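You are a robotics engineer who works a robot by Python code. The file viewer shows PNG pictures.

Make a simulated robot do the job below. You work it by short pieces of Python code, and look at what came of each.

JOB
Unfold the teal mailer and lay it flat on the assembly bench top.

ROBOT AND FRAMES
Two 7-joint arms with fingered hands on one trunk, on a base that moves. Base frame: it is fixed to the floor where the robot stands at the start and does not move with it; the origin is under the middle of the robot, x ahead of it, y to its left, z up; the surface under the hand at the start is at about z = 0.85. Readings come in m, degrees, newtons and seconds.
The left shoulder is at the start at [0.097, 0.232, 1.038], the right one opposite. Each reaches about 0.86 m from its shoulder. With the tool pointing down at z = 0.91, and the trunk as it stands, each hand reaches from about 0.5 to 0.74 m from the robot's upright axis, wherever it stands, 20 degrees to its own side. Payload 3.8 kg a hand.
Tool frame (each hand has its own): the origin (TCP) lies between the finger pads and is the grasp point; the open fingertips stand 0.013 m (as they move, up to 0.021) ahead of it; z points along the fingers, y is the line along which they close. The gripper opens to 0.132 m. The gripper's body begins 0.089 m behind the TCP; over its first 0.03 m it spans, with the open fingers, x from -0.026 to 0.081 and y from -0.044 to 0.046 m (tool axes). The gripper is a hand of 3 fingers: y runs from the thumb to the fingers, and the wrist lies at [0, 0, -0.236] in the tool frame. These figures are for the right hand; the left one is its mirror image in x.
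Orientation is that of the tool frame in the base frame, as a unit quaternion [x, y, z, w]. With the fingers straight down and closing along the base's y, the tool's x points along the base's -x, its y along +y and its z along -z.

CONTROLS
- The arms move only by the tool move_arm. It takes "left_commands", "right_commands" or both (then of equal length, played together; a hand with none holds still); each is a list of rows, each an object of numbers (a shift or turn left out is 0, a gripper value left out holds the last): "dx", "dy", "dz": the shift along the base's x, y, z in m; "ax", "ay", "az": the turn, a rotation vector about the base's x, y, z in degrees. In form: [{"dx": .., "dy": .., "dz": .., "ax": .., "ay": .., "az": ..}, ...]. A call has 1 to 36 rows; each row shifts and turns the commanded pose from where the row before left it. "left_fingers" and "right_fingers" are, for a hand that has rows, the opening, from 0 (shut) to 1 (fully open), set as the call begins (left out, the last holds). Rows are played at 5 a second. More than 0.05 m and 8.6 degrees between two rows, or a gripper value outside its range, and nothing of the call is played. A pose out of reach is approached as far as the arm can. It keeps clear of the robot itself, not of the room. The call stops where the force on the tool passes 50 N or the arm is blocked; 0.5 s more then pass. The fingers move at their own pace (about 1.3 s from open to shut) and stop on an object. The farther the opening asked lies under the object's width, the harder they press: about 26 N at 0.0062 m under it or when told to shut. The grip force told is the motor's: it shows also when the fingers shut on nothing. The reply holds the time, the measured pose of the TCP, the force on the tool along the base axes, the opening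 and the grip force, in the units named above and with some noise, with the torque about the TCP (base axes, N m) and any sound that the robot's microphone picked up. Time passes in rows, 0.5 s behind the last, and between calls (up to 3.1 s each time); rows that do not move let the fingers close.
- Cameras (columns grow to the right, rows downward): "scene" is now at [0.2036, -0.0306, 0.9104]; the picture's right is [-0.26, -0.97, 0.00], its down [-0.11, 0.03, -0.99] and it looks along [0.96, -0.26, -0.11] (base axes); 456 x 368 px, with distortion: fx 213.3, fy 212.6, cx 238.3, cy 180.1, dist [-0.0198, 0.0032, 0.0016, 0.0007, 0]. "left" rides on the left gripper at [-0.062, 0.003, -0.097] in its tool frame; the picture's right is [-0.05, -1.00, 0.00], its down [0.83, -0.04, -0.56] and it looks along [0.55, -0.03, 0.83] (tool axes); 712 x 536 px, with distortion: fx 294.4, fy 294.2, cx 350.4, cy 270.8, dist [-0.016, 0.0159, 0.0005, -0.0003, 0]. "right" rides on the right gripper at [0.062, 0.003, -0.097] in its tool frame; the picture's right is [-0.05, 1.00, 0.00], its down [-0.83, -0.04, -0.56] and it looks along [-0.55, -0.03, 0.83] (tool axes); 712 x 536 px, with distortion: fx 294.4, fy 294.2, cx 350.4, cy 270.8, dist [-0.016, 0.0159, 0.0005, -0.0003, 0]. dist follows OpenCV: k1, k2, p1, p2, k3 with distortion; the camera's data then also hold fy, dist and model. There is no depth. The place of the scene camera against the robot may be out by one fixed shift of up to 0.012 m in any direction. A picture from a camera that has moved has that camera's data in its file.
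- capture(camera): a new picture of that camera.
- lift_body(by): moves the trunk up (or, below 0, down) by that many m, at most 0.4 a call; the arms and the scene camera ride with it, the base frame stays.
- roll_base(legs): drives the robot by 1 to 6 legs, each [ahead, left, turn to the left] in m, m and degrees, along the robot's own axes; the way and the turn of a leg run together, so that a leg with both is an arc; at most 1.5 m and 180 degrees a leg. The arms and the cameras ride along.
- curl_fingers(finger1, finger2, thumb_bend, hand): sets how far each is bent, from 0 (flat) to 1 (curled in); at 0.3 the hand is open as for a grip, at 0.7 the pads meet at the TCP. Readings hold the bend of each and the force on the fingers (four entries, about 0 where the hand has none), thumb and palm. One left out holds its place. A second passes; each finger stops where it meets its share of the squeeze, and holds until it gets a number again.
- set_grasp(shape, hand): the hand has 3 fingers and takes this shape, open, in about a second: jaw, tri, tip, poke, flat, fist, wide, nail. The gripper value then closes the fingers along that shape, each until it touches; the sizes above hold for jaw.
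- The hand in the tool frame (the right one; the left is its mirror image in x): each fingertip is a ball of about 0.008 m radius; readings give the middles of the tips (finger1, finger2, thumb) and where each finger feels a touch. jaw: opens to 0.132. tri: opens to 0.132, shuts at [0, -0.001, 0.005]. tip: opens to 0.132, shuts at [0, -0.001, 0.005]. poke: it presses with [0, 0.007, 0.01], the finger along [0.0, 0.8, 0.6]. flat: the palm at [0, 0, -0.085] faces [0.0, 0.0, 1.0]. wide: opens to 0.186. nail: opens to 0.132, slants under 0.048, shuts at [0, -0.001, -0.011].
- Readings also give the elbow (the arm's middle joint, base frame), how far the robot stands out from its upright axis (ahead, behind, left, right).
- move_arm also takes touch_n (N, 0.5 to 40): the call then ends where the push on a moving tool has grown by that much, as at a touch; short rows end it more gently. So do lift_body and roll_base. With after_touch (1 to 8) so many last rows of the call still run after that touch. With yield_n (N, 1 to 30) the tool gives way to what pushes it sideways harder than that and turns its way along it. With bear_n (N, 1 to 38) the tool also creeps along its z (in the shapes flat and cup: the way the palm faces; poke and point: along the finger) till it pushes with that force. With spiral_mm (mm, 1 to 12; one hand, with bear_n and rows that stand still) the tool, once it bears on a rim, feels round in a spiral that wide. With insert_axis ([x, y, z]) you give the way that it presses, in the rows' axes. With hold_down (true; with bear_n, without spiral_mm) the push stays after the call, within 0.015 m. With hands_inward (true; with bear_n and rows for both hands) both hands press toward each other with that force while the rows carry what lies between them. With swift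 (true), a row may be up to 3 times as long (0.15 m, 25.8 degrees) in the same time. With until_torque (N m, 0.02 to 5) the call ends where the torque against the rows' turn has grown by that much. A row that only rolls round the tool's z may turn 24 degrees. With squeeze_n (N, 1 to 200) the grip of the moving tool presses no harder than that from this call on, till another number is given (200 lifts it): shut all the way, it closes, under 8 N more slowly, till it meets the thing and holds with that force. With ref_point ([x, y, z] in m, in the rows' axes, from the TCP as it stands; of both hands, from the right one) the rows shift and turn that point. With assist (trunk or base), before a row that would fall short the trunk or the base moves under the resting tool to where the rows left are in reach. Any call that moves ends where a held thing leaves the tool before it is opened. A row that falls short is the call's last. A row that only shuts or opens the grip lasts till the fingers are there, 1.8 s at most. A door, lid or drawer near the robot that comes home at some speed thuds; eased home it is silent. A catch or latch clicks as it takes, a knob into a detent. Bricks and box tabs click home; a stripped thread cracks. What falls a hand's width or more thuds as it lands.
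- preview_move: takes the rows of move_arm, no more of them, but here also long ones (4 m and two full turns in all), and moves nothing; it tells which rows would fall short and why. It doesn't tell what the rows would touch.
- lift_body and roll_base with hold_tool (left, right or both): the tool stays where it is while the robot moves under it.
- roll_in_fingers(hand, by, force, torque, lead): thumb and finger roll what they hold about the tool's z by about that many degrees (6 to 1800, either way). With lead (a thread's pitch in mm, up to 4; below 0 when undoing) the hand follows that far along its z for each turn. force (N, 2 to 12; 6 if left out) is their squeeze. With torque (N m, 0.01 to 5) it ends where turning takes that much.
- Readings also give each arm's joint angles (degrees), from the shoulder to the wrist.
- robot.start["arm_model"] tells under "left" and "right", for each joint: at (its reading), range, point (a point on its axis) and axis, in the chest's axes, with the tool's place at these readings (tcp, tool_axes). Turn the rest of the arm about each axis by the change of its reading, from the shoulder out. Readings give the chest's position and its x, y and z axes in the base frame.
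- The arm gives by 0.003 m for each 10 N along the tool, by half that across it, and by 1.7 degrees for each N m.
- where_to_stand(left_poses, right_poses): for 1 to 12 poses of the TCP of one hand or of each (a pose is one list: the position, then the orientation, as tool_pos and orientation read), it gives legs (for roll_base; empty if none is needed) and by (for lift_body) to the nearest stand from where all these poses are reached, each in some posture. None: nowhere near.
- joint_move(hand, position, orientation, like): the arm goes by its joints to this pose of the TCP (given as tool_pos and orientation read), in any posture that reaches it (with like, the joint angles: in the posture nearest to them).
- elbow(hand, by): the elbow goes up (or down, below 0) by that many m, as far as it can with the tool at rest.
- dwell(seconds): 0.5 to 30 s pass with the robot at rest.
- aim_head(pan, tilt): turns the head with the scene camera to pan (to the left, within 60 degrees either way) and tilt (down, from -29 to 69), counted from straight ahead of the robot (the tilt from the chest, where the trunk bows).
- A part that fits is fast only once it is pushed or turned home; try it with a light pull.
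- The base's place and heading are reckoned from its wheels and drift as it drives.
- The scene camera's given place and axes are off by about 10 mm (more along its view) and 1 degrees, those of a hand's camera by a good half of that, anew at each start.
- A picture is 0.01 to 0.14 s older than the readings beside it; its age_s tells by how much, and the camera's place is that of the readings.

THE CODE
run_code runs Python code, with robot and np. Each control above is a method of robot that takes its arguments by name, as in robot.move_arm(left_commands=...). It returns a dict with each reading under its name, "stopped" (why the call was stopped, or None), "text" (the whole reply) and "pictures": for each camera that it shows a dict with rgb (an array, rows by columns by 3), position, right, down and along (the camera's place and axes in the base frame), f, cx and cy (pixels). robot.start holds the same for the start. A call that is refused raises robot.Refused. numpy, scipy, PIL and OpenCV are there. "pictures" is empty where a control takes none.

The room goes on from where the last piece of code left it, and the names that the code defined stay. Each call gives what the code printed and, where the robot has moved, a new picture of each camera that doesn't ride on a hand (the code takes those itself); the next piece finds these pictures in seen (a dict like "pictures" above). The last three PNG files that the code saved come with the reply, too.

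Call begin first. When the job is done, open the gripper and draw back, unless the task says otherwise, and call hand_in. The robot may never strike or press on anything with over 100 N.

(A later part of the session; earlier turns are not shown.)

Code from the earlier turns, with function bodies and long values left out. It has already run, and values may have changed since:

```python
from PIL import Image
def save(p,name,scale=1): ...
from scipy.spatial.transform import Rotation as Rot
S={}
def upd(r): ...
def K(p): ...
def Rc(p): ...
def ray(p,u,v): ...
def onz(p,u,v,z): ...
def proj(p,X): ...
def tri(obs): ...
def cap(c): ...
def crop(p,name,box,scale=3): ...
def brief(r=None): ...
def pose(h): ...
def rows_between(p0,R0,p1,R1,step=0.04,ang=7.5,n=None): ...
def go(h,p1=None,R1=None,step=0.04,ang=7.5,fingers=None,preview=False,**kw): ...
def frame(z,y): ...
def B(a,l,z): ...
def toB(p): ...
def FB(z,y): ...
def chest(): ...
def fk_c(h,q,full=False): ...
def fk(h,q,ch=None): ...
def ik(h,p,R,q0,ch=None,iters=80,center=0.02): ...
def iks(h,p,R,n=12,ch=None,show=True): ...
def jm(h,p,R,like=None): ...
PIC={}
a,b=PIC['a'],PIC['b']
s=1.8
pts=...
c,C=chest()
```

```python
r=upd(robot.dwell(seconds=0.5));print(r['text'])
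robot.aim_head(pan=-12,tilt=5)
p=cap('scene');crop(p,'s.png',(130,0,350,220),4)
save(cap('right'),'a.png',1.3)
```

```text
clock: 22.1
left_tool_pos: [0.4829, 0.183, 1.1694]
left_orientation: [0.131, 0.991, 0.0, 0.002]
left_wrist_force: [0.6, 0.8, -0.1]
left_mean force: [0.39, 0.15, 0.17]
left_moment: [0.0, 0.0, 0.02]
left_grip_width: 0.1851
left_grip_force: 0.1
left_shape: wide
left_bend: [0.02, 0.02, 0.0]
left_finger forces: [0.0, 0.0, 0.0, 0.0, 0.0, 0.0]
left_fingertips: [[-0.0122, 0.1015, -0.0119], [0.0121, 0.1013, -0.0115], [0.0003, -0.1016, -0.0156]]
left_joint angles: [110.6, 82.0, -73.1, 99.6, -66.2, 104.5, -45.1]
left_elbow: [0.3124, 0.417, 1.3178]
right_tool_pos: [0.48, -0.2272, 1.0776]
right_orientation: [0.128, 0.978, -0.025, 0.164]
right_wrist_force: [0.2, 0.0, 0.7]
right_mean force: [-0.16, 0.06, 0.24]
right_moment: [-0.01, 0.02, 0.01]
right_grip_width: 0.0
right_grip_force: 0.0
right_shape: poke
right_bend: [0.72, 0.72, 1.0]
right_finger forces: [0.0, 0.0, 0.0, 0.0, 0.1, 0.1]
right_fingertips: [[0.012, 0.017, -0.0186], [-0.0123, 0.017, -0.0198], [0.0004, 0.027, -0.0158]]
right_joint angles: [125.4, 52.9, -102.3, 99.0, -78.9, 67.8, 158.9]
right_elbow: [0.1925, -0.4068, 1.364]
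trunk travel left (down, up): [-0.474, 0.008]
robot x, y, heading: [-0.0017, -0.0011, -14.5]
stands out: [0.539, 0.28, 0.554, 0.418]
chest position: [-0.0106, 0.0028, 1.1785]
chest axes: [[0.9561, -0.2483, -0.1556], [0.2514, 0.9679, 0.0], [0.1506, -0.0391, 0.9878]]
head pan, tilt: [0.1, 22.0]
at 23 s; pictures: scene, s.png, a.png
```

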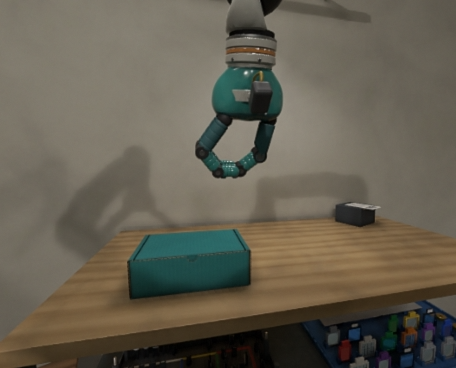

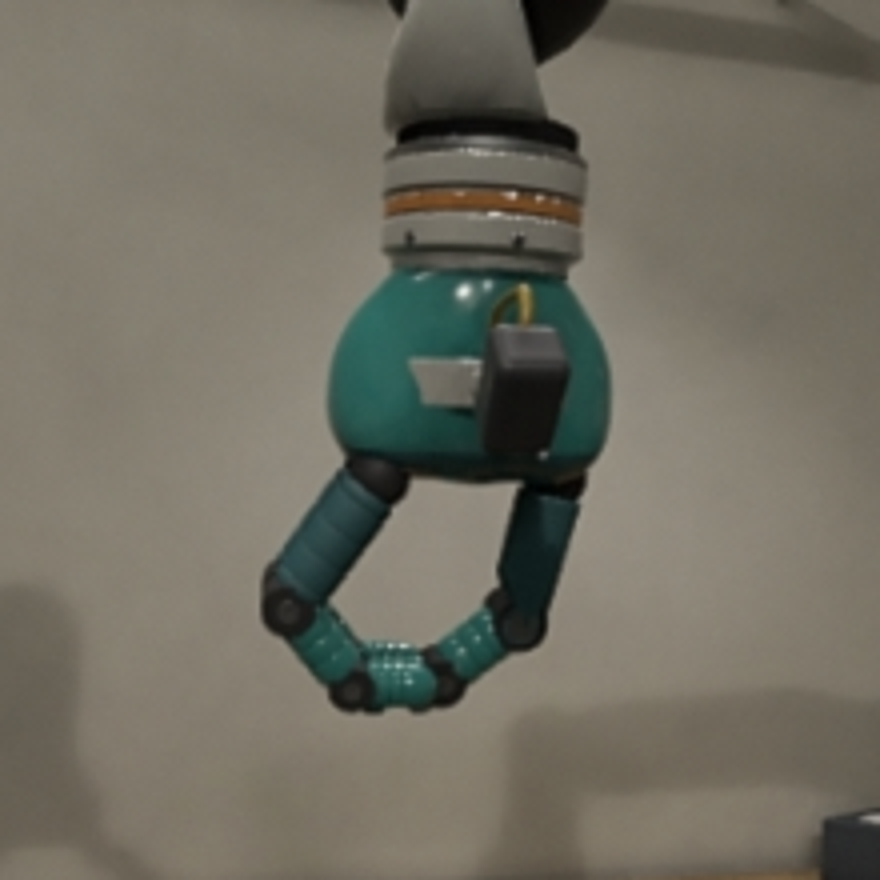

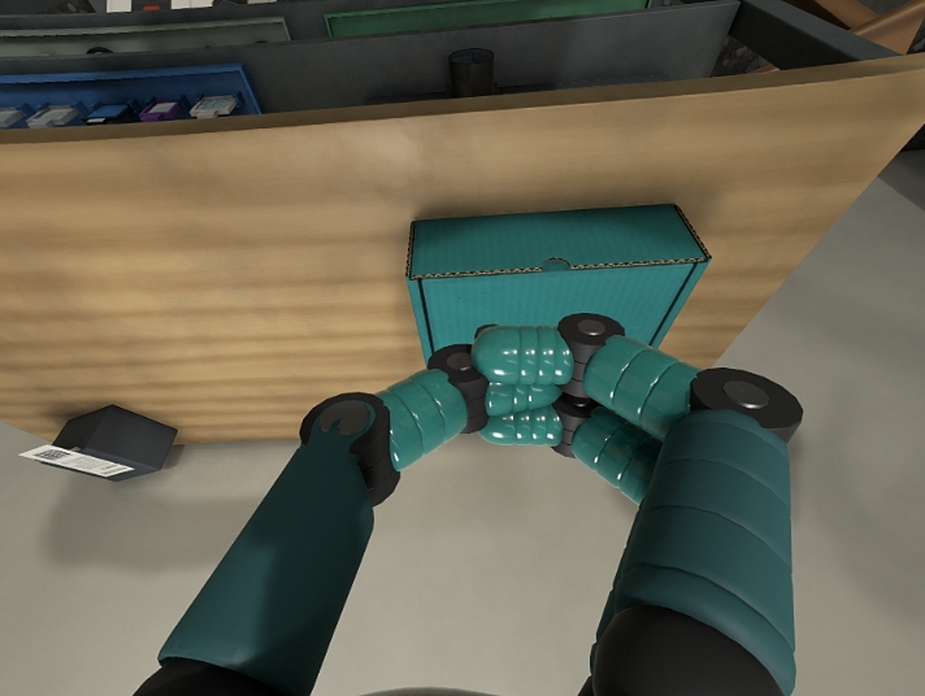

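```python
ims=[]
def snap(lbl):
    p=cap('scene');ims.append(np.array(Image.fromarray(p['rgb']).crop((160,80,320,210)).resize((480,390),Image.BICUBIC)));print(lbl,S['right_fingertips'],S['right_bend'],S['right_grip_width'])
upd(robot.set_grasp(shape='jaw',hand='right'));snap('jaw')
for f in(0.5,0.05):
    upd(robot.move_arm(right_commands=[{}],right_fingers=f));snap(f)
for fb,tb in((0.0,0.5),(0.0,0.7),(0.5,0.0)):
    upd(robot.curl_fingers(finger1=fb,finger2=fb,thumb_bend=tb,hand='right'));snap((fb,tb))
Image.fromarray(np.vstack([np.hstack(ims[:3]),np.hstack(ims[3:])])).save('m.png')
```

```text
jaw [[0.0114, 0.0697, 0.0058], [-0.0115, 0.0706, 0.0058], [-0.0001, -0.0694, 0.0058]] [0.33, 0.33, 0.31] 0.1293
0.5 [[0.0119, 0.0388, 0.0049], [-0.0123, 0.0396, 0.005], [-0.0002, -0.0413, 0.0038]] [0.51, 0.51, 0.51] 0.0629
0.05 [[0.012, 0.0099, 0.0055], [-0.012, 0.01, 0.005], [0.0007, -0.0118, 0.0043]] [0.69, 0.69, 0.68] 0.0049
(0.0, 0.5) [[0.0117, 0.0695, 0.0048], [-0.0118, 0.0691, 0.0052], [0.0001, -0.0427, 0.005]] [0.33, 0.33, 0.47] 0.0966
(0.0, 0.7) [[0.0117, 0.1026, -0.0123], [-0.0118, 0.104, -0.0135], [-0.0008, -0.0053, 0.0017]] [0.01, 0.0, 0.71] 0.0957
(0.5, 0.0) [[0.0115, 0.0612, 0.0097], [-0.0115, 0.0691, 0.0071], [-0.0005, -0.0792, -0.001]] [0.38, 0.32, 0.34] 0.1264
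at 32 s; pictures: scene, m.png
```

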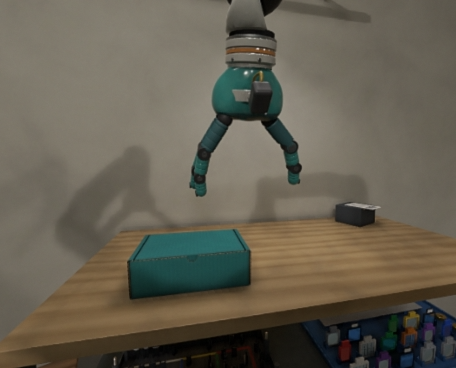

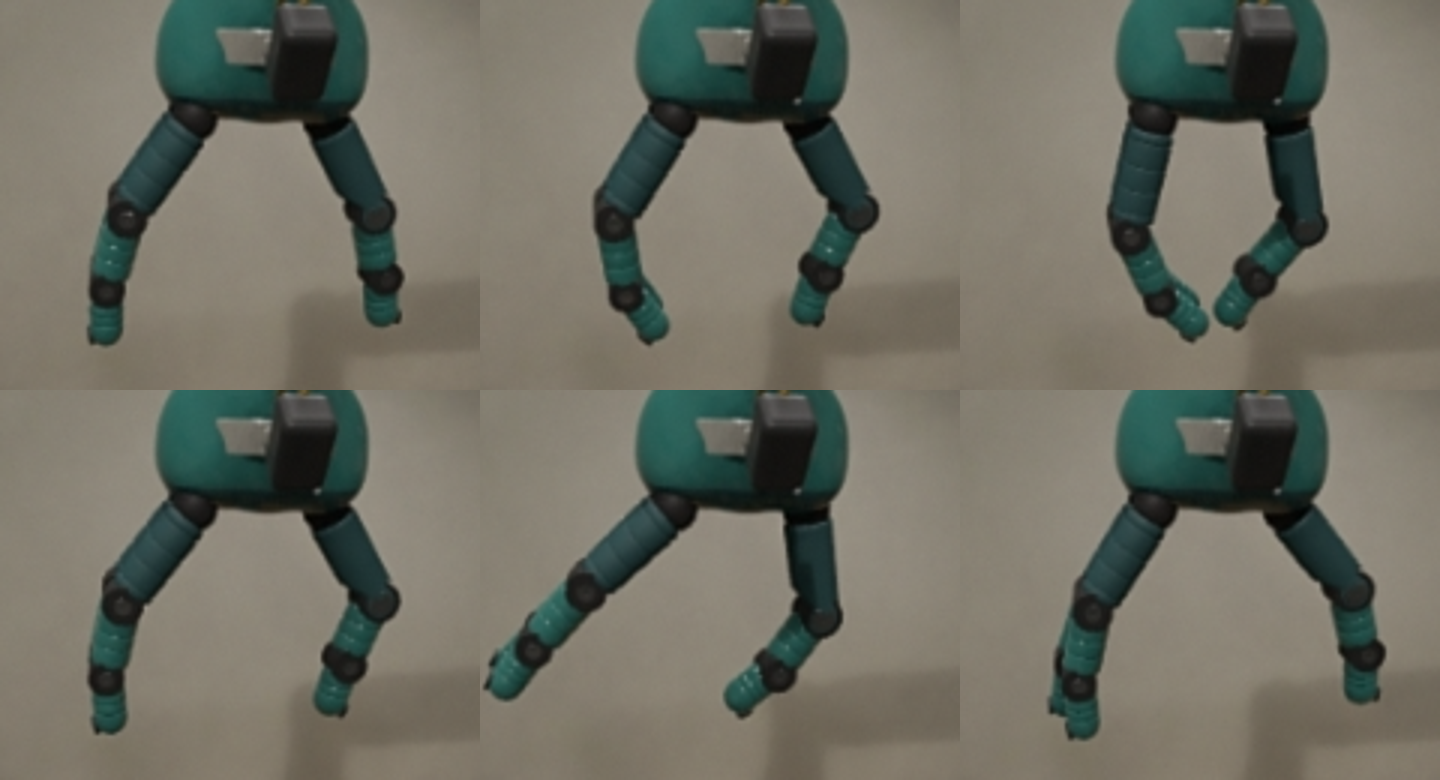

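```python
upd(robot.set_grasp(shape='jaw',hand='right'));upd(robot.set_grasp(shape='jaw',hand='left'))
go('right',B(0.45,-0.15,1.10),FB([0.35,0,-1],[1,0.3,0]),preview=True)
r=upd(robot.roll_base(legs=[[0.13,0,0]]));brief();print(S['robot x, y, heading'],toB([*S['robot x, y, heading'][:2],0]))
upd(robot.aim_head(pan=0,tilt=22))
t=np.radians(30)
RL=FB([0,-np.sin(t),-np.cos(t)],[1,0,0])
iks('left',B(0.699,0.085,0.93),RL,n=10)
go('left',B(0.699,0.13,1.03),RL,preview=True)
iks('right',B(0.62,-0.024,0.92),FB([0.35,0,-1],[1,0,0]),n=8)
```

```text
right hand would fall short: row 5, 6, 7, 8, 9, 10 (row 5: joint 3, 7 at its end (1 is at the shoulder); short by 0.005 m and 3.0 degrees; another posture of the arm reaches the last pose; with assist the robot looks for a place from which the rows are in reach)
right fingertips at the last pose, as now bent (base frame): [[0.468, -0.244, 1.119], [0.469, -0.268, 1.122], [0.327, -0.266, 1.074]]
stop None t 35.4
left [0.6083 0.1514 1.1702] [0.131 0.991 0.    0.003] F [0.5, 0.5, -0.2] w 0.1312 g 0.0 J [110.7, 82.0, -73.1, 99.6, -66.2, 104.5, -45.1]
right [ 0.6063 -0.2575  1.078 ] [ 0.126  0.978 -0.025  0.164] F [0.8, -0.6, -0.4] w 0.1315 g 0.0 J [125.4, 52.9, -102.3, 99.0, -78.9, 67.8, 158.9]
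[0.1256, -0.0309, -14.6] [0.1293 0.002  0.    ]
left [ 76.  43. -55.  70.  99. -75.  37.] margin 40 elbow [0.4502 0.3685 1.1216]
left [  79.   44.  -62.   70.  -76.   71. -144.] margin 28 elbow [0.452  0.3719 1.1385]
left [109. -16. 119.  70. -67. -97. -34.] margin 7 elbow [0.4369 0.0676 1.1832]
every row is in reach
left fingertips at the last pose, as now bent (base frame): [[0.778, -0.083, 1.031], [0.783, -0.063, 1.019], [0.636, -0.034, 1.026]]
right [ 109.   38. -100.  102. -101.   64.  -89.] margin 42 elbow [ 0.4742 -0.2883  1.2654]
right [ 94.  38. -82. 102.  70. -78.  87.] margin 37 elbow [ 0.4774 -0.3112  1.1957]
at 37 s; pictures: scene
```

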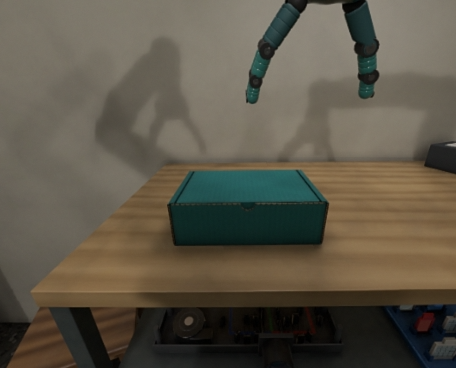

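```python
go('right',B(0.60,-0.2,1.10),FB([0.1,0,-1],[0,1,0]))
RR=FB([np.sin(np.radians(20)),0,-np.cos(np.radians(20))],[1,0,0])
jm('right',B(0.60,-0.2,1.10),RR,like=[109,38,-100,102,-101,64,-89])
go('left',B(0.699,0.15,1.03),RL)
PIC['l1']=cap('left');save(PIC['l1'],'a.png',1.8)
go('left',B(0.699,0.10,0.97),RL)
PIC['l2']=cap('left');save(PIC['l2'],'b.png',1.8)
brief()
```

```text
right stop None pos [ 0.5276 -0.3451  1.1003] err [-0.002   0.0006  0.0003] aerr 0.3 F [-0.5, -0.8, 0.9] w 0.1315 0.1
right jm stop None posB [ 0.5992 -0.1996  1.0987] err [-0.0007  0.0006 -0.0013] aerr 0.3 J [104.0, 74.2, -71.9, 116.0, -87.9, 85.0, -113.7]
left stop None pos [ 0.716  -0.0312  1.0298] err [ 0.0018  0.0011 -0.0002] aerr 0.3 F [0.2, 0.1, 0.1] w 0.1312 0.0
left stop None pos [ 0.7048 -0.081   0.972 ] err [ 0.0033 -0.0003  0.002 ] aerr 0.3 F [0.2, 0.0, -0.9] w 0.1312 0.1
stop None t 47.0
left [ 0.7048 -0.081   0.972 ] [ 0.765  0.59  -0.203  0.156] F [0.2, 0.0, -0.9] w 0.1312 g 0.1 J [84.4, 47.9, -65.1, 69.8, -70.4, 73.3, -144.6]
right [ 0.5294 -0.3471  1.1001] [0.781 0.6   0.108 0.136] F [0.0, -0.4, -0.8] w 0.1315 g 0.1 J [103.8, 74.0, -72.0, 115.8, -87.9, 84.9, -113.7]
at 47 s; pictures: scene, a.png, b.png
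```

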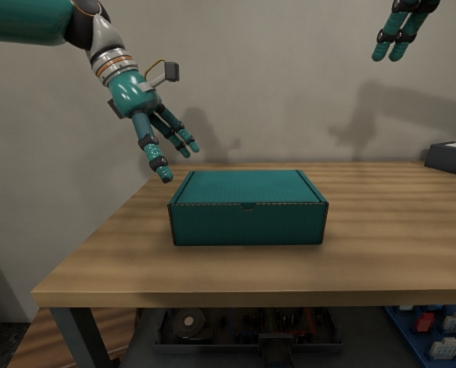

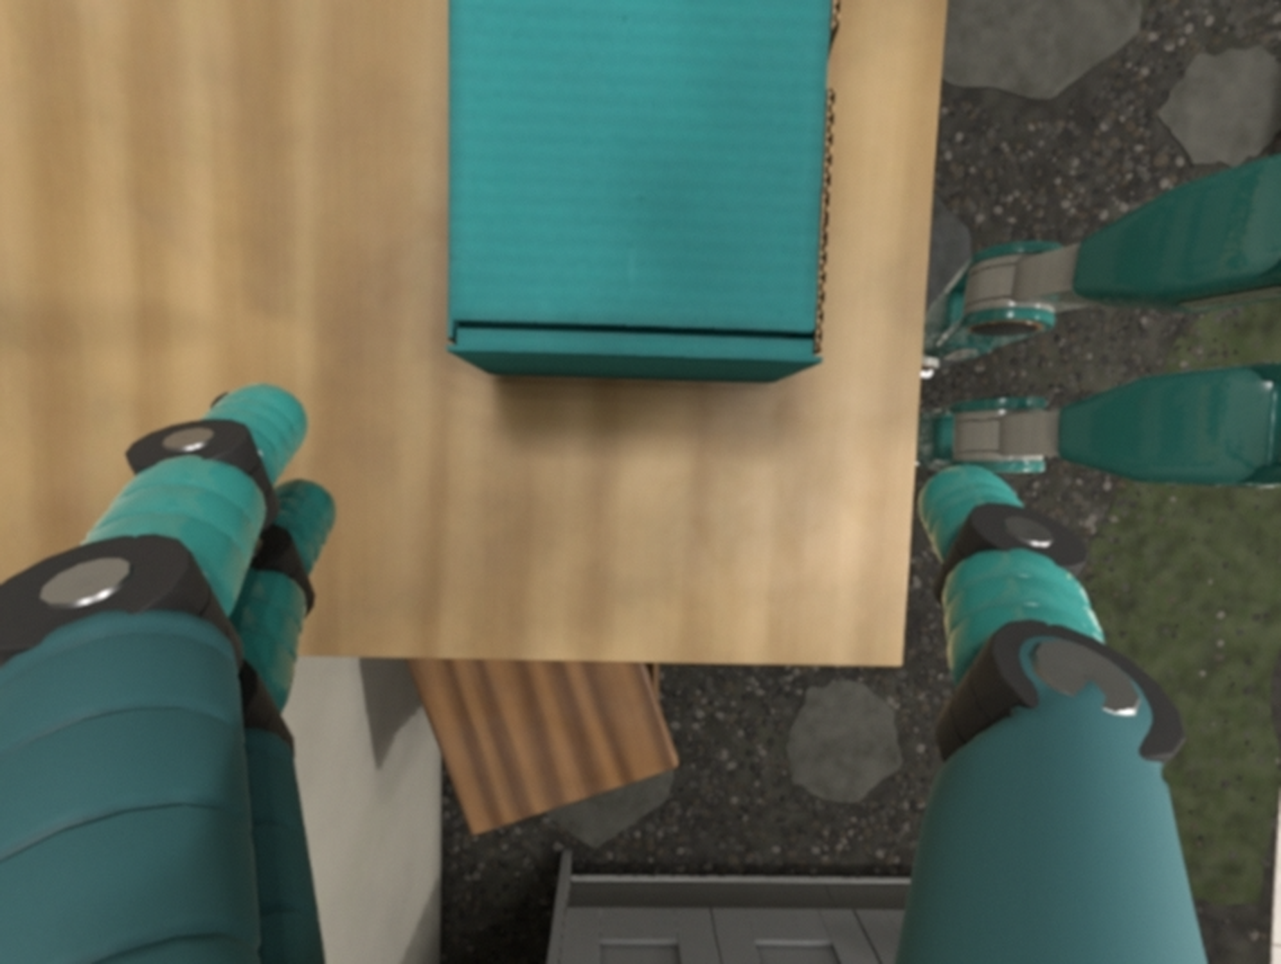

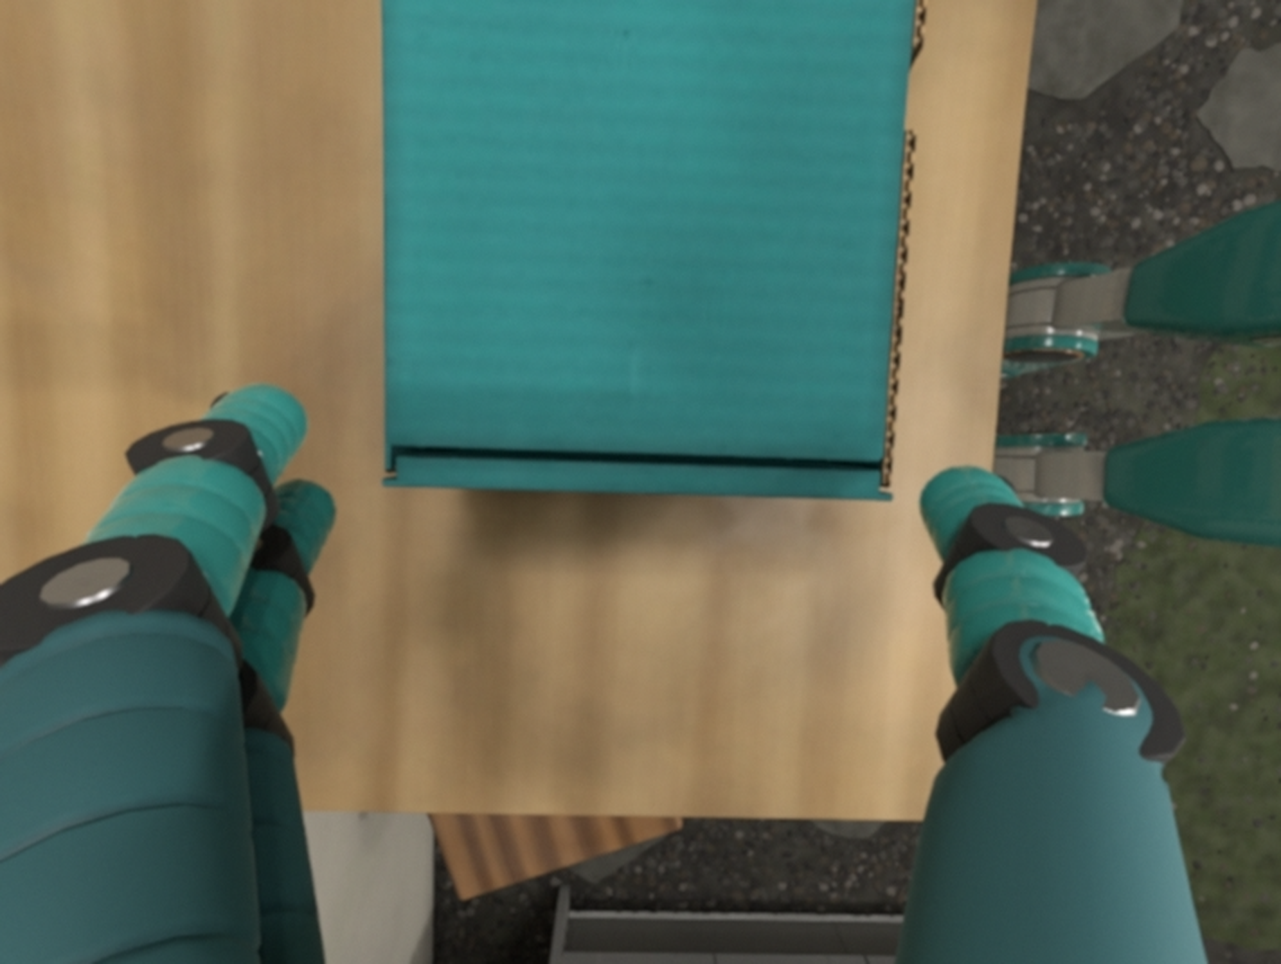

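```python
def px(u,v,s=1.8): return (u+.5)/s-.5,(v+.5)/s-.5
def tips(h):
    p,R=pose(h);return p+R.apply(np.array(S[h+'_fingertips']))
a,b=PIC['l1'],PIC['l2']
pts=dict(BL=((447,351),(383,486)),FL=((821,361),(891,500)),rimB=((459,328),(398,456)),rimF=((814,338),(881,470)),lidB=((456,321),(393,446)),lidF=((814,331),(881,461)),notchL=((832,89),(911,131)))
for n,(u,v) in pts.items():
    X,e=tri([(a,*px(*u)),(b,*px(*v))]);print(n,toB(X),e,toB(onz(b,*px(*v),0.924)))
from PIL import ImageDraw
def overlay(p,h,name,box=None,s=3,extra=[]):
    im=Image.fromarray(p['rgb']).resize((int(p['rgb'].shape[1]*s),int(p['rgb'].shape[0]*s)),Image.BICUBIC);d=ImageDraw.Draw(im)
    for T in (tips(h) if h else []):
        v=T-p['position'];dist=np.linalg.norm(v);v/=dist;e1=np.cross(v,[0.3,0.2,1]);e1/=np.linalg.norm(e1);e2=np.cross(v,e1)
        P=proj(p,[T+0.008*(np.cos(t)*e1+np.sin(t)*e2) for t in np.linspace(0,6.283,30)])
        d.line([tuple((x+.5)*s-.5) for x in P],fill=(255,0,0),width=1)
    for L in extra:
        P=proj(p,L);d.line([tuple((x+.5)*s-.5) for x in P],fill=(255,255,0),width=1)
    if box: im=im.crop([int(x*s) for x in box])
    im.save(name)
overlay(b,'left','a.png',(80,180,620,340),3)
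PIC['r']=cap('right');overlay(PIC['r'],'right','b.png',(80,180,620,340),3)
```

```text
BL [0.7734 0.1078 0.9308] [array([-0.5, -0.2]), array([0.7, 0.2])] [0.7767 0.1083 0.924 ]
FL [0.6231 0.105  0.9322] [array([-0.3,  0.1]), array([ 0.4, -0.2])] [0.619  0.1057 0.924 ]
rimB [0.7685 0.0988 0.9322] [array([-0.6, -0.3]), array([0.8, 0.3])] [0.7723 0.0989 0.924 ]
rimF [0.6268 0.0961 0.9323] [array([-0.5,  0.3]), array([ 0.8, -0.3])] [0.6229 0.0964 0.924 ]
lidB [0.7699 0.0961 0.9321] [array([-0.7, -0.4]), array([1. , 0.4])] [0.7738 0.0959 0.924 ]
lidF [0.6271 0.0934 0.9326] [array([-0.5,  0.3]), array([ 0.8, -0.3])] [0.6232 0.0936 0.924 ]
notchL [ 0.6243 -0.0027  0.929 ] [array([-0.2,  0.3]), array([ 0.3, -0.4])] [ 0.6219 -0.0055  0.924 ]
at 47 s; pictures: a.png, b.png
```

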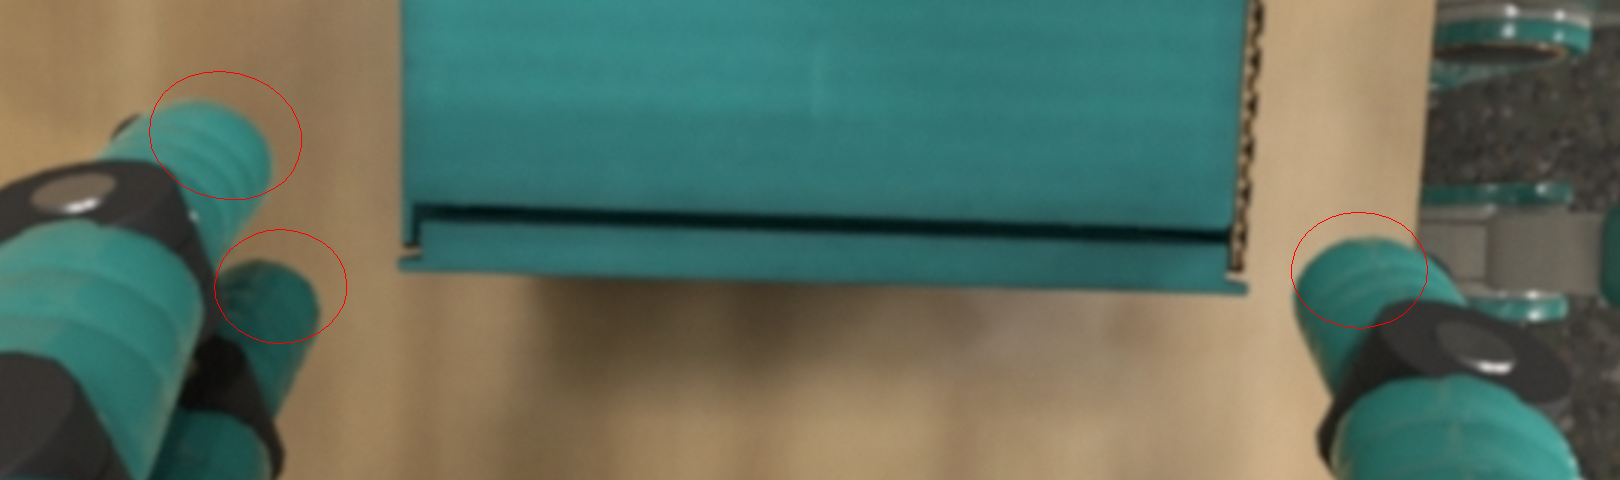

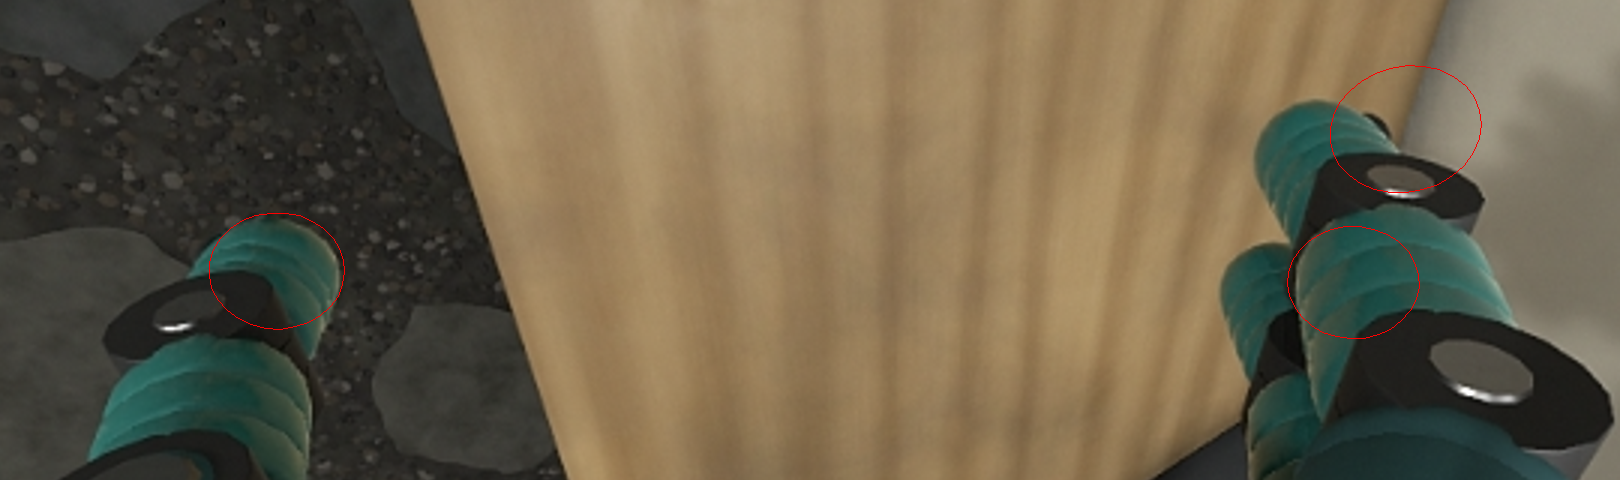

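```python
from scipy.optimize import least_squares
def corr(p,x):
    q=dict(p);R=Rc(p).T;R2=R@Rot.from_rotvec(x[3:]).as_matrix()
    q['position']=np.array(p['position'])+R@x[:3];q['right'],q['down'],q['along']=R2.T;return q
def ell(p,T):
    v=T-p['position'];v=v/np.linalg.norm(v);e1=np.cross(v,[0.3,0.2,1]);e1/=np.linalg.norm(e1);e2=np.cross(v,e1)
    return proj(p,[T+0.008*(np.cos(t)*e1+np.sin(t)*e2) for t in np.linspace(0,6.283,90)])
def fitcam(ptip,TT,meas,pa,pb,pts,top):
    def res(x):
        q=corr(ptip,x);r=[]
        for T,(vt,side,us) in zip(TT,meas):
            E=ell(q,T);r+=[(E[:,1].min()-((vt+.5)/3-.5+180))/1.,((E[:,0].max() if side>0 else E[:,0].min())-((us+.5)/3-.5+80))/1.]
        A,Bb=corr(pa,x),corr(pb,x);zs=[]
        for n,(u,v) in pts.items():
            d1,d2=ray(A,*px(*u)),ray(Bb,*px(*v));X,_=tri([(A,*px(*u)),(Bb,*px(*v))])
            r+=list((proj(A,X)[0]-px(*u))/0.8)+list((proj(Bb,X)[0]-px(*v))/0.8)
            if n in top: zs.append(X[2])
        r+=list((np.array(zs)-np.mean(zs))/0.001)
        return np.r_[r,x[:3]/0.006,x[3:]/np.radians(0.6)]
    s=least_squares(res,np.zeros(6),x_scale=0.01,diff_step=None,jac='3-point');print(s.x[:3],np.degrees(s.x[3:]),np.round(s.fun[:6],1),np.abs(s.fun).max());return s.x
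ptsL=pts
ptsR=dict(topFR=((392,424),(368,461)),topBR=((466,627),(472,602)),topBL=((823,608),(823,585)),botFR=((438,368),(407,353)),botFL=((821,343),(858,324)),notchR=((604,413),(609,450)),notchL=((648,410),(659,447)),notchB=((626,401),(633,430)))
CX={}
CX['left']=fitcam(PIC['l2'],tips('left'),[(100,1,272),(260,1,319),(237,-1,1293)],PIC['l1'],PIC['l2'],ptsL,['BL','FL','rimB','rimF','lidB','lidF'])
CX['right']=fitcam(PIC['r'],tips('right'),[(100,-1,1255),(243,-1,1221),(218,1,339)],PIC['a'],PIC['b'],ptsR,['topFR','topBR','topBL','notchR','notchL'])
for h,pa,pb,pp in(('left','l1','l2',ptsL),('right','a','b',ptsR)):
    for n,(u,v) in pp.items():
        X,e=tri([(corr(PIC[pa],CX[h]),*px(*u)),(corr(PIC[pb],CX[h]),*px(*v))]);print(h,n,toB(X),e)
def cap(c):
    p=robot.capture(camera=c)['pictures'][c]
    return corr(p,CX[c]) if c in CX else p
```

```text
[ 0.0041 -0.0039  0.0037] [ 0.0045 -0.8429  0.1482] [ 0.1 -0.6 -0.4  0.8  0.3 -0. ] 1.4047567334551072
[ 0.006  -0.0029 -0.009 ] [-0.6761 -0.133  -0.6143] [-1.   0.   0.  -0.1  0.9  0.1] 1.496378461169754
left BL [0.7723 0.1038 0.9271] [array([-0.1, -0. ]), array([0.1, 0. ])]
left FL [0.6221 0.1016 0.9282] [array([ 0.1, -0. ]), array([-0.1,  0. ])]
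left rimB [0.7674 0.0948 0.9283] [array([-0.2, -0.1]), array([0.2, 0.1])]
left rimF [0.6258 0.0928 0.9285] [array([-0.2,  0.1]), array([ 0.3, -0.1])]
left lidB [0.7688 0.092  0.9282] [array([-0.4, -0.2]), array([0.5, 0.2])]
left lidF [0.6261 0.0901 0.9288] [array([-0.2,  0.1]), array([ 0.4, -0.1])]
left notchL [ 0.6241 -0.0039  0.9275] [array([-0.1,  0.1]), array([ 0.2, -0.2])]
right topFR [ 0.6274 -0.1368  0.9256] [array([-0.1, -0. ]), array([ 0.2, -0. ])]
right topBR [ 0.7793 -0.1333  0.9258] [array([-0.4, -0. ]), array([ 0.4, -0.1])]
right topBL [0.771  0.1008 0.9243] [array([-0.9,  0.1]), array([ 0.9, -0.1])]
right botFR [ 0.626  -0.1356  0.8544] [array([-0.4, -0. ]), array([ 0.5, -0. ])]
right botFL [0.6214 0.0971 0.8514] [array([-0.7,  0.2]), array([ 0.9, -0.2])]
right notchR [ 0.6258 -0.0292  0.9255] [array([-0.1,  0. ]), array([ 0.1, -0. ])]
right notchL [ 0.6251 -0.0074  0.9253] [array([-0.1,  0. ]), array([ 0.2, -0. ])]
right notchB [ 0.6245 -0.0184  0.9155] [array([-0.2,  0. ]), array([ 0.2, -0.1])]
at 47 s; pictures: none, as the robot has not moved
```

```python
upd(robot.move_arm(left_commands=[{}]*3,left_fingers=0.75));upd(robot.dwell(seconds=0.5))
def rim_pose(h,mid,dirB,zB,i=0):
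    T=np.array(S[h+'_fingertips']);v=T[i]-T[2];m=(T[i]+T[2])/2
    R,_=Rot.align_vectors([B(*dirB),B(*zB)],[v/np.linalg.norm(v),[0,0,1]],weights=[np.inf,1])
    return B(*mid)-R.apply(m),R
t=np.radians(45)
p,R=rim_pose('left',[0.697,0.0995,0.927+0.008+0.008],[1,0.014,0],[0,-np.sin(t),-np.cos(t)])
print(S['left_fingertips'],toB(p))
go('left',p+[0,0,0.02],R,step=0.02,ang=5);go('left',p,R,step=0.01);upd(robot.dwell(seconds=0.5))
print(toB(tips('left')))
pl=cap('left');overlay(pl,'left','a.png',(80,130,620,400),2.5)
crop(cap('scene'),'s.png',(100,110,260,260),6)
```

```text
[[-0.0126, 0.0568, 0.0054], [0.0119, 0.0583, 0.0055], [0.0, -0.0585, 0.0037]] [0.697  0.1072 0.9417]
left stop None pos [ 0.6984 -0.0732  0.9595] err [-0.003  -0.     -0.0022] aerr 0.4 F [0.1, 0.3, 0.3] w 0.0975 0.0
left stop None pos [ 0.7002 -0.0734  0.9413] err [-0.0012 -0.0002 -0.0004] aerr 0.3 F [-0.2, -0.1, -0.2] w 0.0975 0.1
[[0.7538 0.1001 0.943 ]
 [0.7524 0.1174 0.9256]
 [0.6379 0.0978 0.9424]]
at 52 s; pictures: scene, a.png, s.png
```

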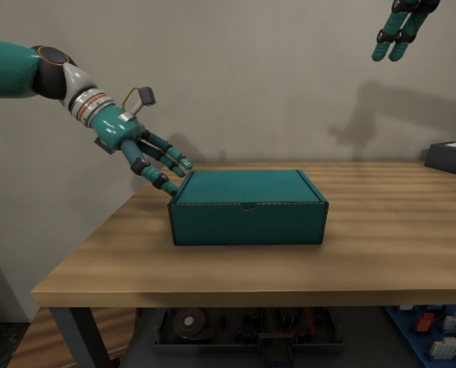

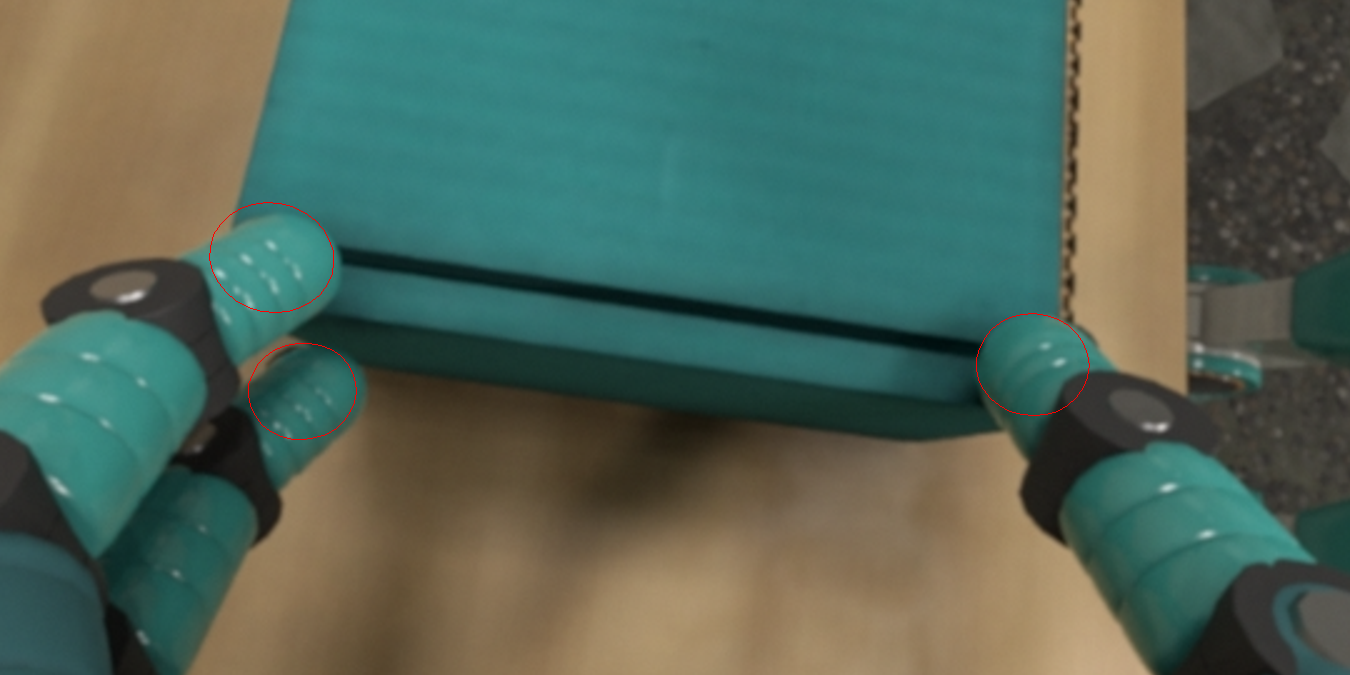

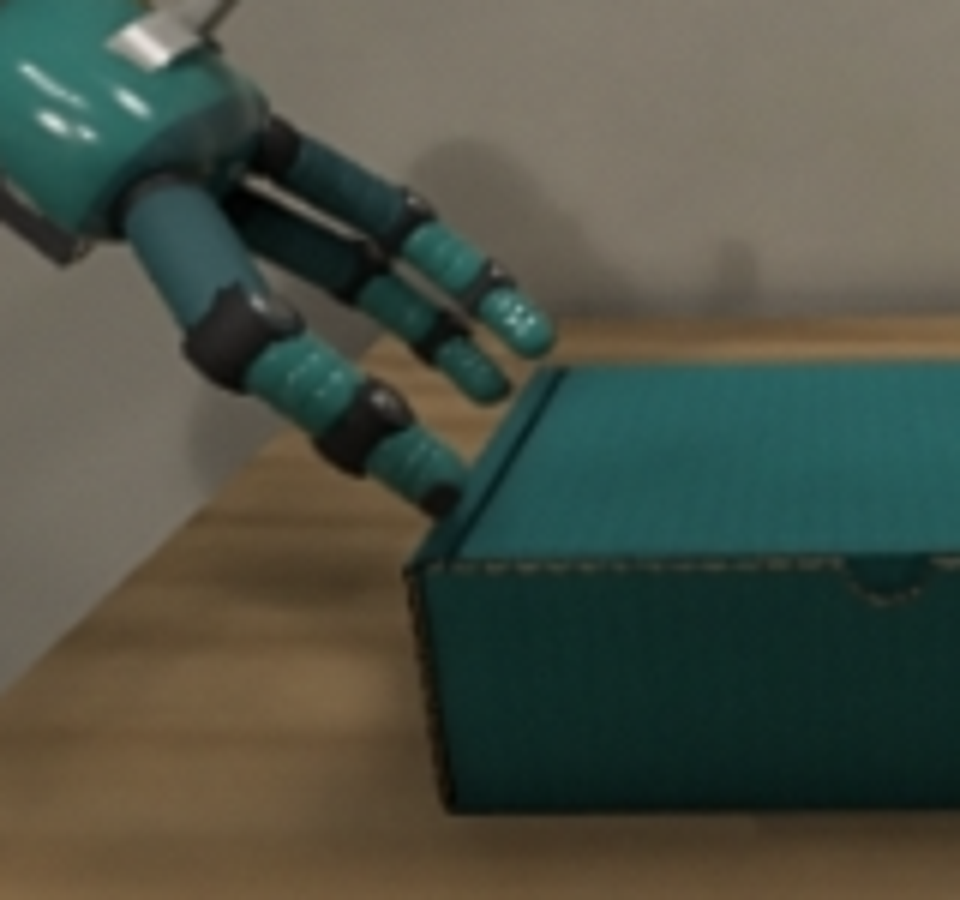

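```python
def mvB(h,d,n=1,rot=(0,0,0),**kw):
    v=B(*d)/n;w=B(*rot)/n
    r=upd(robot.move_arm(**{h+'_commands':[dict(dx=v[0],dy=v[1],dz=v[2],ax=w[0],ay=w[1],az=w[2])]*n},**kw));st(h);return r
def st(h):
    print(h,'stop',S['stopped'],'B',toB(S[h+'_tool_pos']),'F',np.round(toB(S[h+'_wrist_force']),1),'ff',S[h+'_finger forces'],'w',S[h+'_grip_width'],{k:v for k,v in S.items() if 'sound' in k or 'heard' in k})
mvB('left',[0,0.001,0])
r=mvB('left',[0,0,-0.018],n=12,touch_n=8);print(r['text'])
print(toB(tips('left')))
upd(robot.curl_fingers(finger1=0,finger2=0,thumb_bend=0.6,hand='right'));upd(robot.dwell(seconds=1.0));print(S['right_fingertips'],S['right_bend']);st('left')
```

```text
left stop None B [0.6953 0.1075 0.9413] F [0.1 0.1 0.6] ff [0.1, 0.0, 0.1, 0.1, 0.1, 0.0] w 0.0975 {}
left stop stopped in row 9 (left hand): the force on the tool changed by as much as was asked; the commanded pose now lies on the row's line, as far along as the tool got B [0.6958 0.1071 0.9338] F [-0.7 -0.6  1.3] ff [0.3, 0.0, 0.0, 0.0, 0.9, 0.0] w 0.0986 {}
clock: 55.1
left_tool_pos: [0.7002, -0.073, 0.9338]
left_orientation: [0.694, 0.607, -0.313, 0.228]
left_wrist_force: [-0.8, -0.4, 1.3]
left_moment: [0.02, 0.04, 0.01]
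left_grip_width: 0.0986
left_grip_force: 0.1
left_shape: jaw
left_bend: [0.4, 0.4, 0.4]
left_finger forces: [0.3, 0.0, 0.0, 0.0, 0.9, 0.0]
left_fingertips: [[-0.0121, 0.0582, 0.0044], [0.0119, 0.0583, 0.0055], [0.0005, -0.0586, 0.0034]]
left_touch: [[-0.0067, 0.0614, 0.0134], -, [0.0055, -0.0656, 0.0131]]
left_joint angles: [72.1, 50.8, -59.1, 71.1, -60.9, 63.9, -150.7]
left_elbow: [0.5142, 0.2909, 1.1186]
right_tool_pos: [0.5293, -0.3471, 1.0997]
right_orientation: [0.781, 0.6, 0.107, 0.136]
right_wrist_force: [0.1, -0.5, 0.1]
right_moment: [0.01, -0.03, 0.0]
right_grip_width: 0.1315
right_grip_force: 0.0
right_shape: jaw
right_bend: [0.3, 0.3, 0.3]
right_finger forces: [0.1, 0.0, 0.1, 0.0, 0.0, 0.0]
right_fingertips: [[0.0124, 0.074, 0.0048], [-0.0112, 0.0743, 0.0049], [0.0001, -0.0752, 0.0029]]
right_joint angles: [103.9, 74.1, -71.9, 115.8, -87.9, 84.9, -113.7]
right_elbow: [0.2472, -0.5366, 1.2947]
left joints allow a turn about the tool's z of: [20.0, -360.0]
trunk travel left (down, up): [-0.475, 0.007]
robot x, y, heading: [0.1258, -0.0309, -14.6]
stands out: [0.642, 0.28, 0.482, 0.529]
chest position: [0.1154, -0.0283, 1.1778]
chest axes: [[0.9562, -0.2481, -0.1555], [0.2512, 0.9679, 0.0], [0.1506, -0.0391, 0.9878]]
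head pan, tilt: [-0.1, 22.0]
stopped in row 9 (left hand): the force on the tool changed by as much as was asked; the commanded pose now lies on the row's line, as far along as the tool got
[[0.7551 0.1011 0.9356]
 [0.7525 0.117  0.9178]
 [0.6376 0.0994 0.9348]]
[[0.0118, 0.103, -0.0125], [-0.0123, 0.1029, -0.012], [-0.0001, -0.0414, 0.0084]] [0.0, 0.0, 0.33]
left stop None B [0.6959 0.107  0.9338] F [0.1 0.7 0.2] ff [0.1, 0.0, 0.0, 0.0, 0.7, 0.0] w 0.0989 {}
at 57 s; pictures: scene
```

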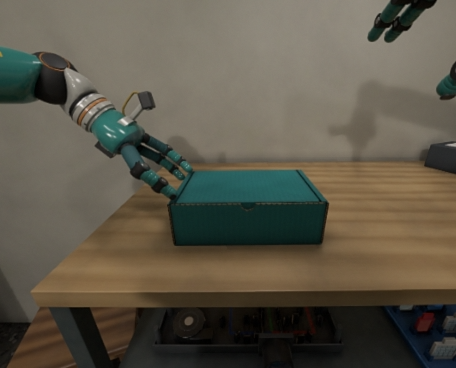

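```python
def touches(h):
    p,R=pose(h);out=[]
    for t in S.get(h+'_touch',[]) or []:
        out.append(None if t is None or isinstance(t,str) else np.round(toB(p+R.apply(t)),4))
    return out
def upd(r):
    for k in list(S):
        if k.endswith('_touch') or 'sound' in k or 'heard' in k:
            if 'clock' in r: del S[k]
    for k,v in r.items():
        if k not in('pictures','text'): S[k]=v
    return r
print(S.get('left_touch'),touches('left'))
r=mvB('left',[0,0,-0.002],n=3);upd(robot.dwell(seconds=0.5));st('left');print(S.get('left_touch'),touches('left'),toB(tips('left')))
upd(robot.curl_fingers(thumb_bend=0.6,hand='right'));upd(robot.dwell(seconds=1.0));print(S['right_fingertips'],S['right_bend']);st('left')
pl=cap('left');overlay(pl,'left','a.png',(80,130,620,400),2.5)
```

```text
[None, None, [0.0045, -0.0651, 0.0124]] [None, None, array([0.6311, 0.095 , 0.9261])]
left stop None B [0.6963 0.1073 0.9336] F [-0.2 -0.6  4.2] ff [2.5, 0.0, 0.0, 0.0, 1.3, 0.1] w 0.0984 {}
left stop None B [0.6962 0.1072 0.9336] F [-0.2  0.1  3.6] ff [2.2, 0.0, 0.0, 0.0, 1.8, 0.1] w 0.0984 {}
[[-0.0069, 0.0615, 0.014], None, [0.0043, -0.0647, 0.0129]] [array([0.7584, 0.0986, 0.9248]), None, array([0.6318, 0.0946, 0.9255])] [[0.7551 0.1012 0.9356]
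 [0.7529 0.1174 0.9177]
 [0.638  0.0993 0.9345]]
[[0.0118, 0.103, -0.0125], [-0.0123, 0.1029, -0.012], [0.0003, -0.014, -0.0092]] [0.0, 0.0, 0.62]
left stop None B [0.6961 0.1072 0.9336] F [-1.   0.8  3.4] ff [2.1, 0.0, 0.1, 0.1, 1.4, 0.0] w 0.098 {}
at 61 s; pictures: scene, a.png
```

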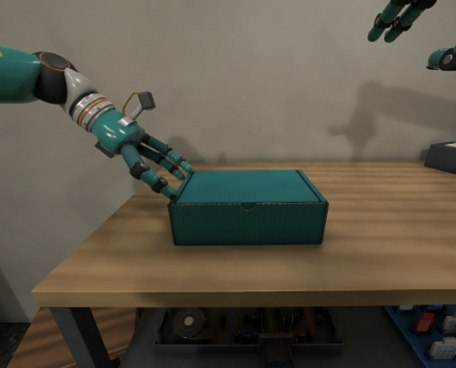

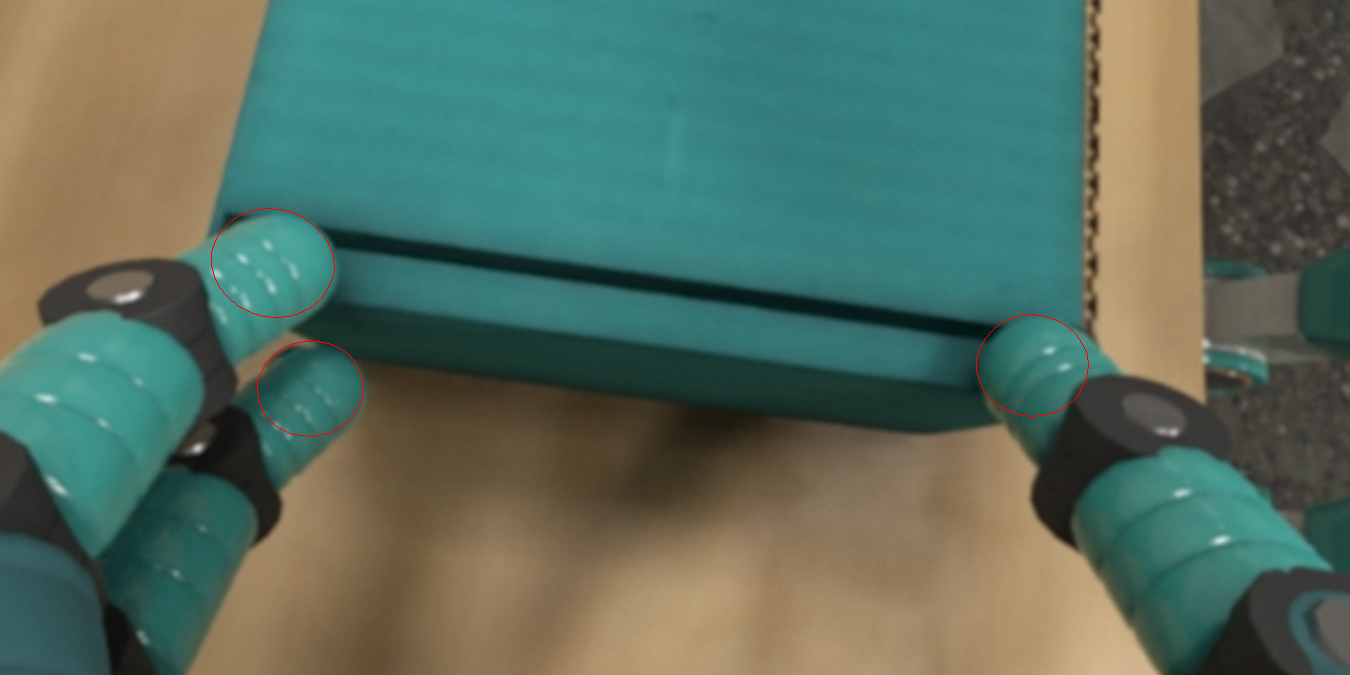

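```python
r=mvB('left',[0,0,-0.003],n=3);upd(robot.dwell(seconds=0.5));st('left');print(touches('left'))
upd(robot.set_grasp(shape='jaw',hand='right'))
upd(robot.move_arm(right_commands=[{}]*5,right_fingers=0.5));upd(robot.dwell(seconds=0.5));print(S['right_fingertips'])
upd(robot.curl_fingers(finger1=0.1,finger2=0.1,hand='right'));upd(robot.dwell(seconds=1.0));print(S['right_fingertips'],S['right_bend'])
def tip_to(h,i,pB,R=None,**kw):
    if R is None:R=pose(h)[1]
    return go(h,B(*pB)-R.apply(S[h+'_fingertips'][i]),R,**kw)
RR=FB([np.sin(np.radians(22)),0,-np.cos(np.radians(22))],[1,0,0])
tip_to('right',2,[0.595,-0.015,1.0],RR)
tip_to('right',2,[0.60,-0.015,0.925],RR,step=0.015);upd(robot.dwell(seconds=0.5))
print(toB(tips('right')));st('left')
pr=cap('right');overlay(pr,'right','a.png',None,2)
crop(cap('scene'),'s.png',(170,130,330,260),6)
```

```text
left stop None B [0.6974 0.1083 0.9355] F [0.7 0.3 9.2] ff [3.7, 0.1, 0.1, 0.1, 5.2, 0.1] w 0.0984 {}
left stop None B [0.6974 0.1083 0.9355] F [0.5 0.1 8.1] ff [3.3, 0.0, 0.0, 0.0, 5.2, 0.1] w 0.0983 {}
[array([0.7587, 0.1003, 0.9278]), None, array([0.6323, 0.0953, 0.9273])]
[[0.012, 0.041, 0.0053], [-0.0122, 0.0415, 0.0054], [0.0001, -0.0417, 0.0043]]
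[[0.0121, 0.0942, -0.0053], [-0.0118, 0.092, -0.0039], [0.0001, -0.0417, 0.0043]] [0.1, 0.11, 0.37]
right stop None pos [ 0.6076 -0.1731  1.0185] err [ 0.0001  0.0019 -0.0011] aerr 0.4 F [-0.1, 0.4, -0.1] w 0.1223 0.0
right stop None pos [ 0.6126 -0.1774  0.9458] err [ 0.0002 -0.0011  0.0012] aerr 0.6 F [-0.4, -0.1, -0.1] w 0.1218 0.1
[[ 0.7226 -0.0042  0.9867]
 [ 0.7229 -0.0286  0.9876]
 [ 0.6006 -0.0159  0.9259]]
left stop None B [0.6973 0.1084 0.9356] F [-0.1 -0.2  8.6] ff [3.3, 0.0, 0.1, 0.1, 5.0, 0.0] w 0.0989 {}
at 73 s; pictures: scene, a.png, s.png
```

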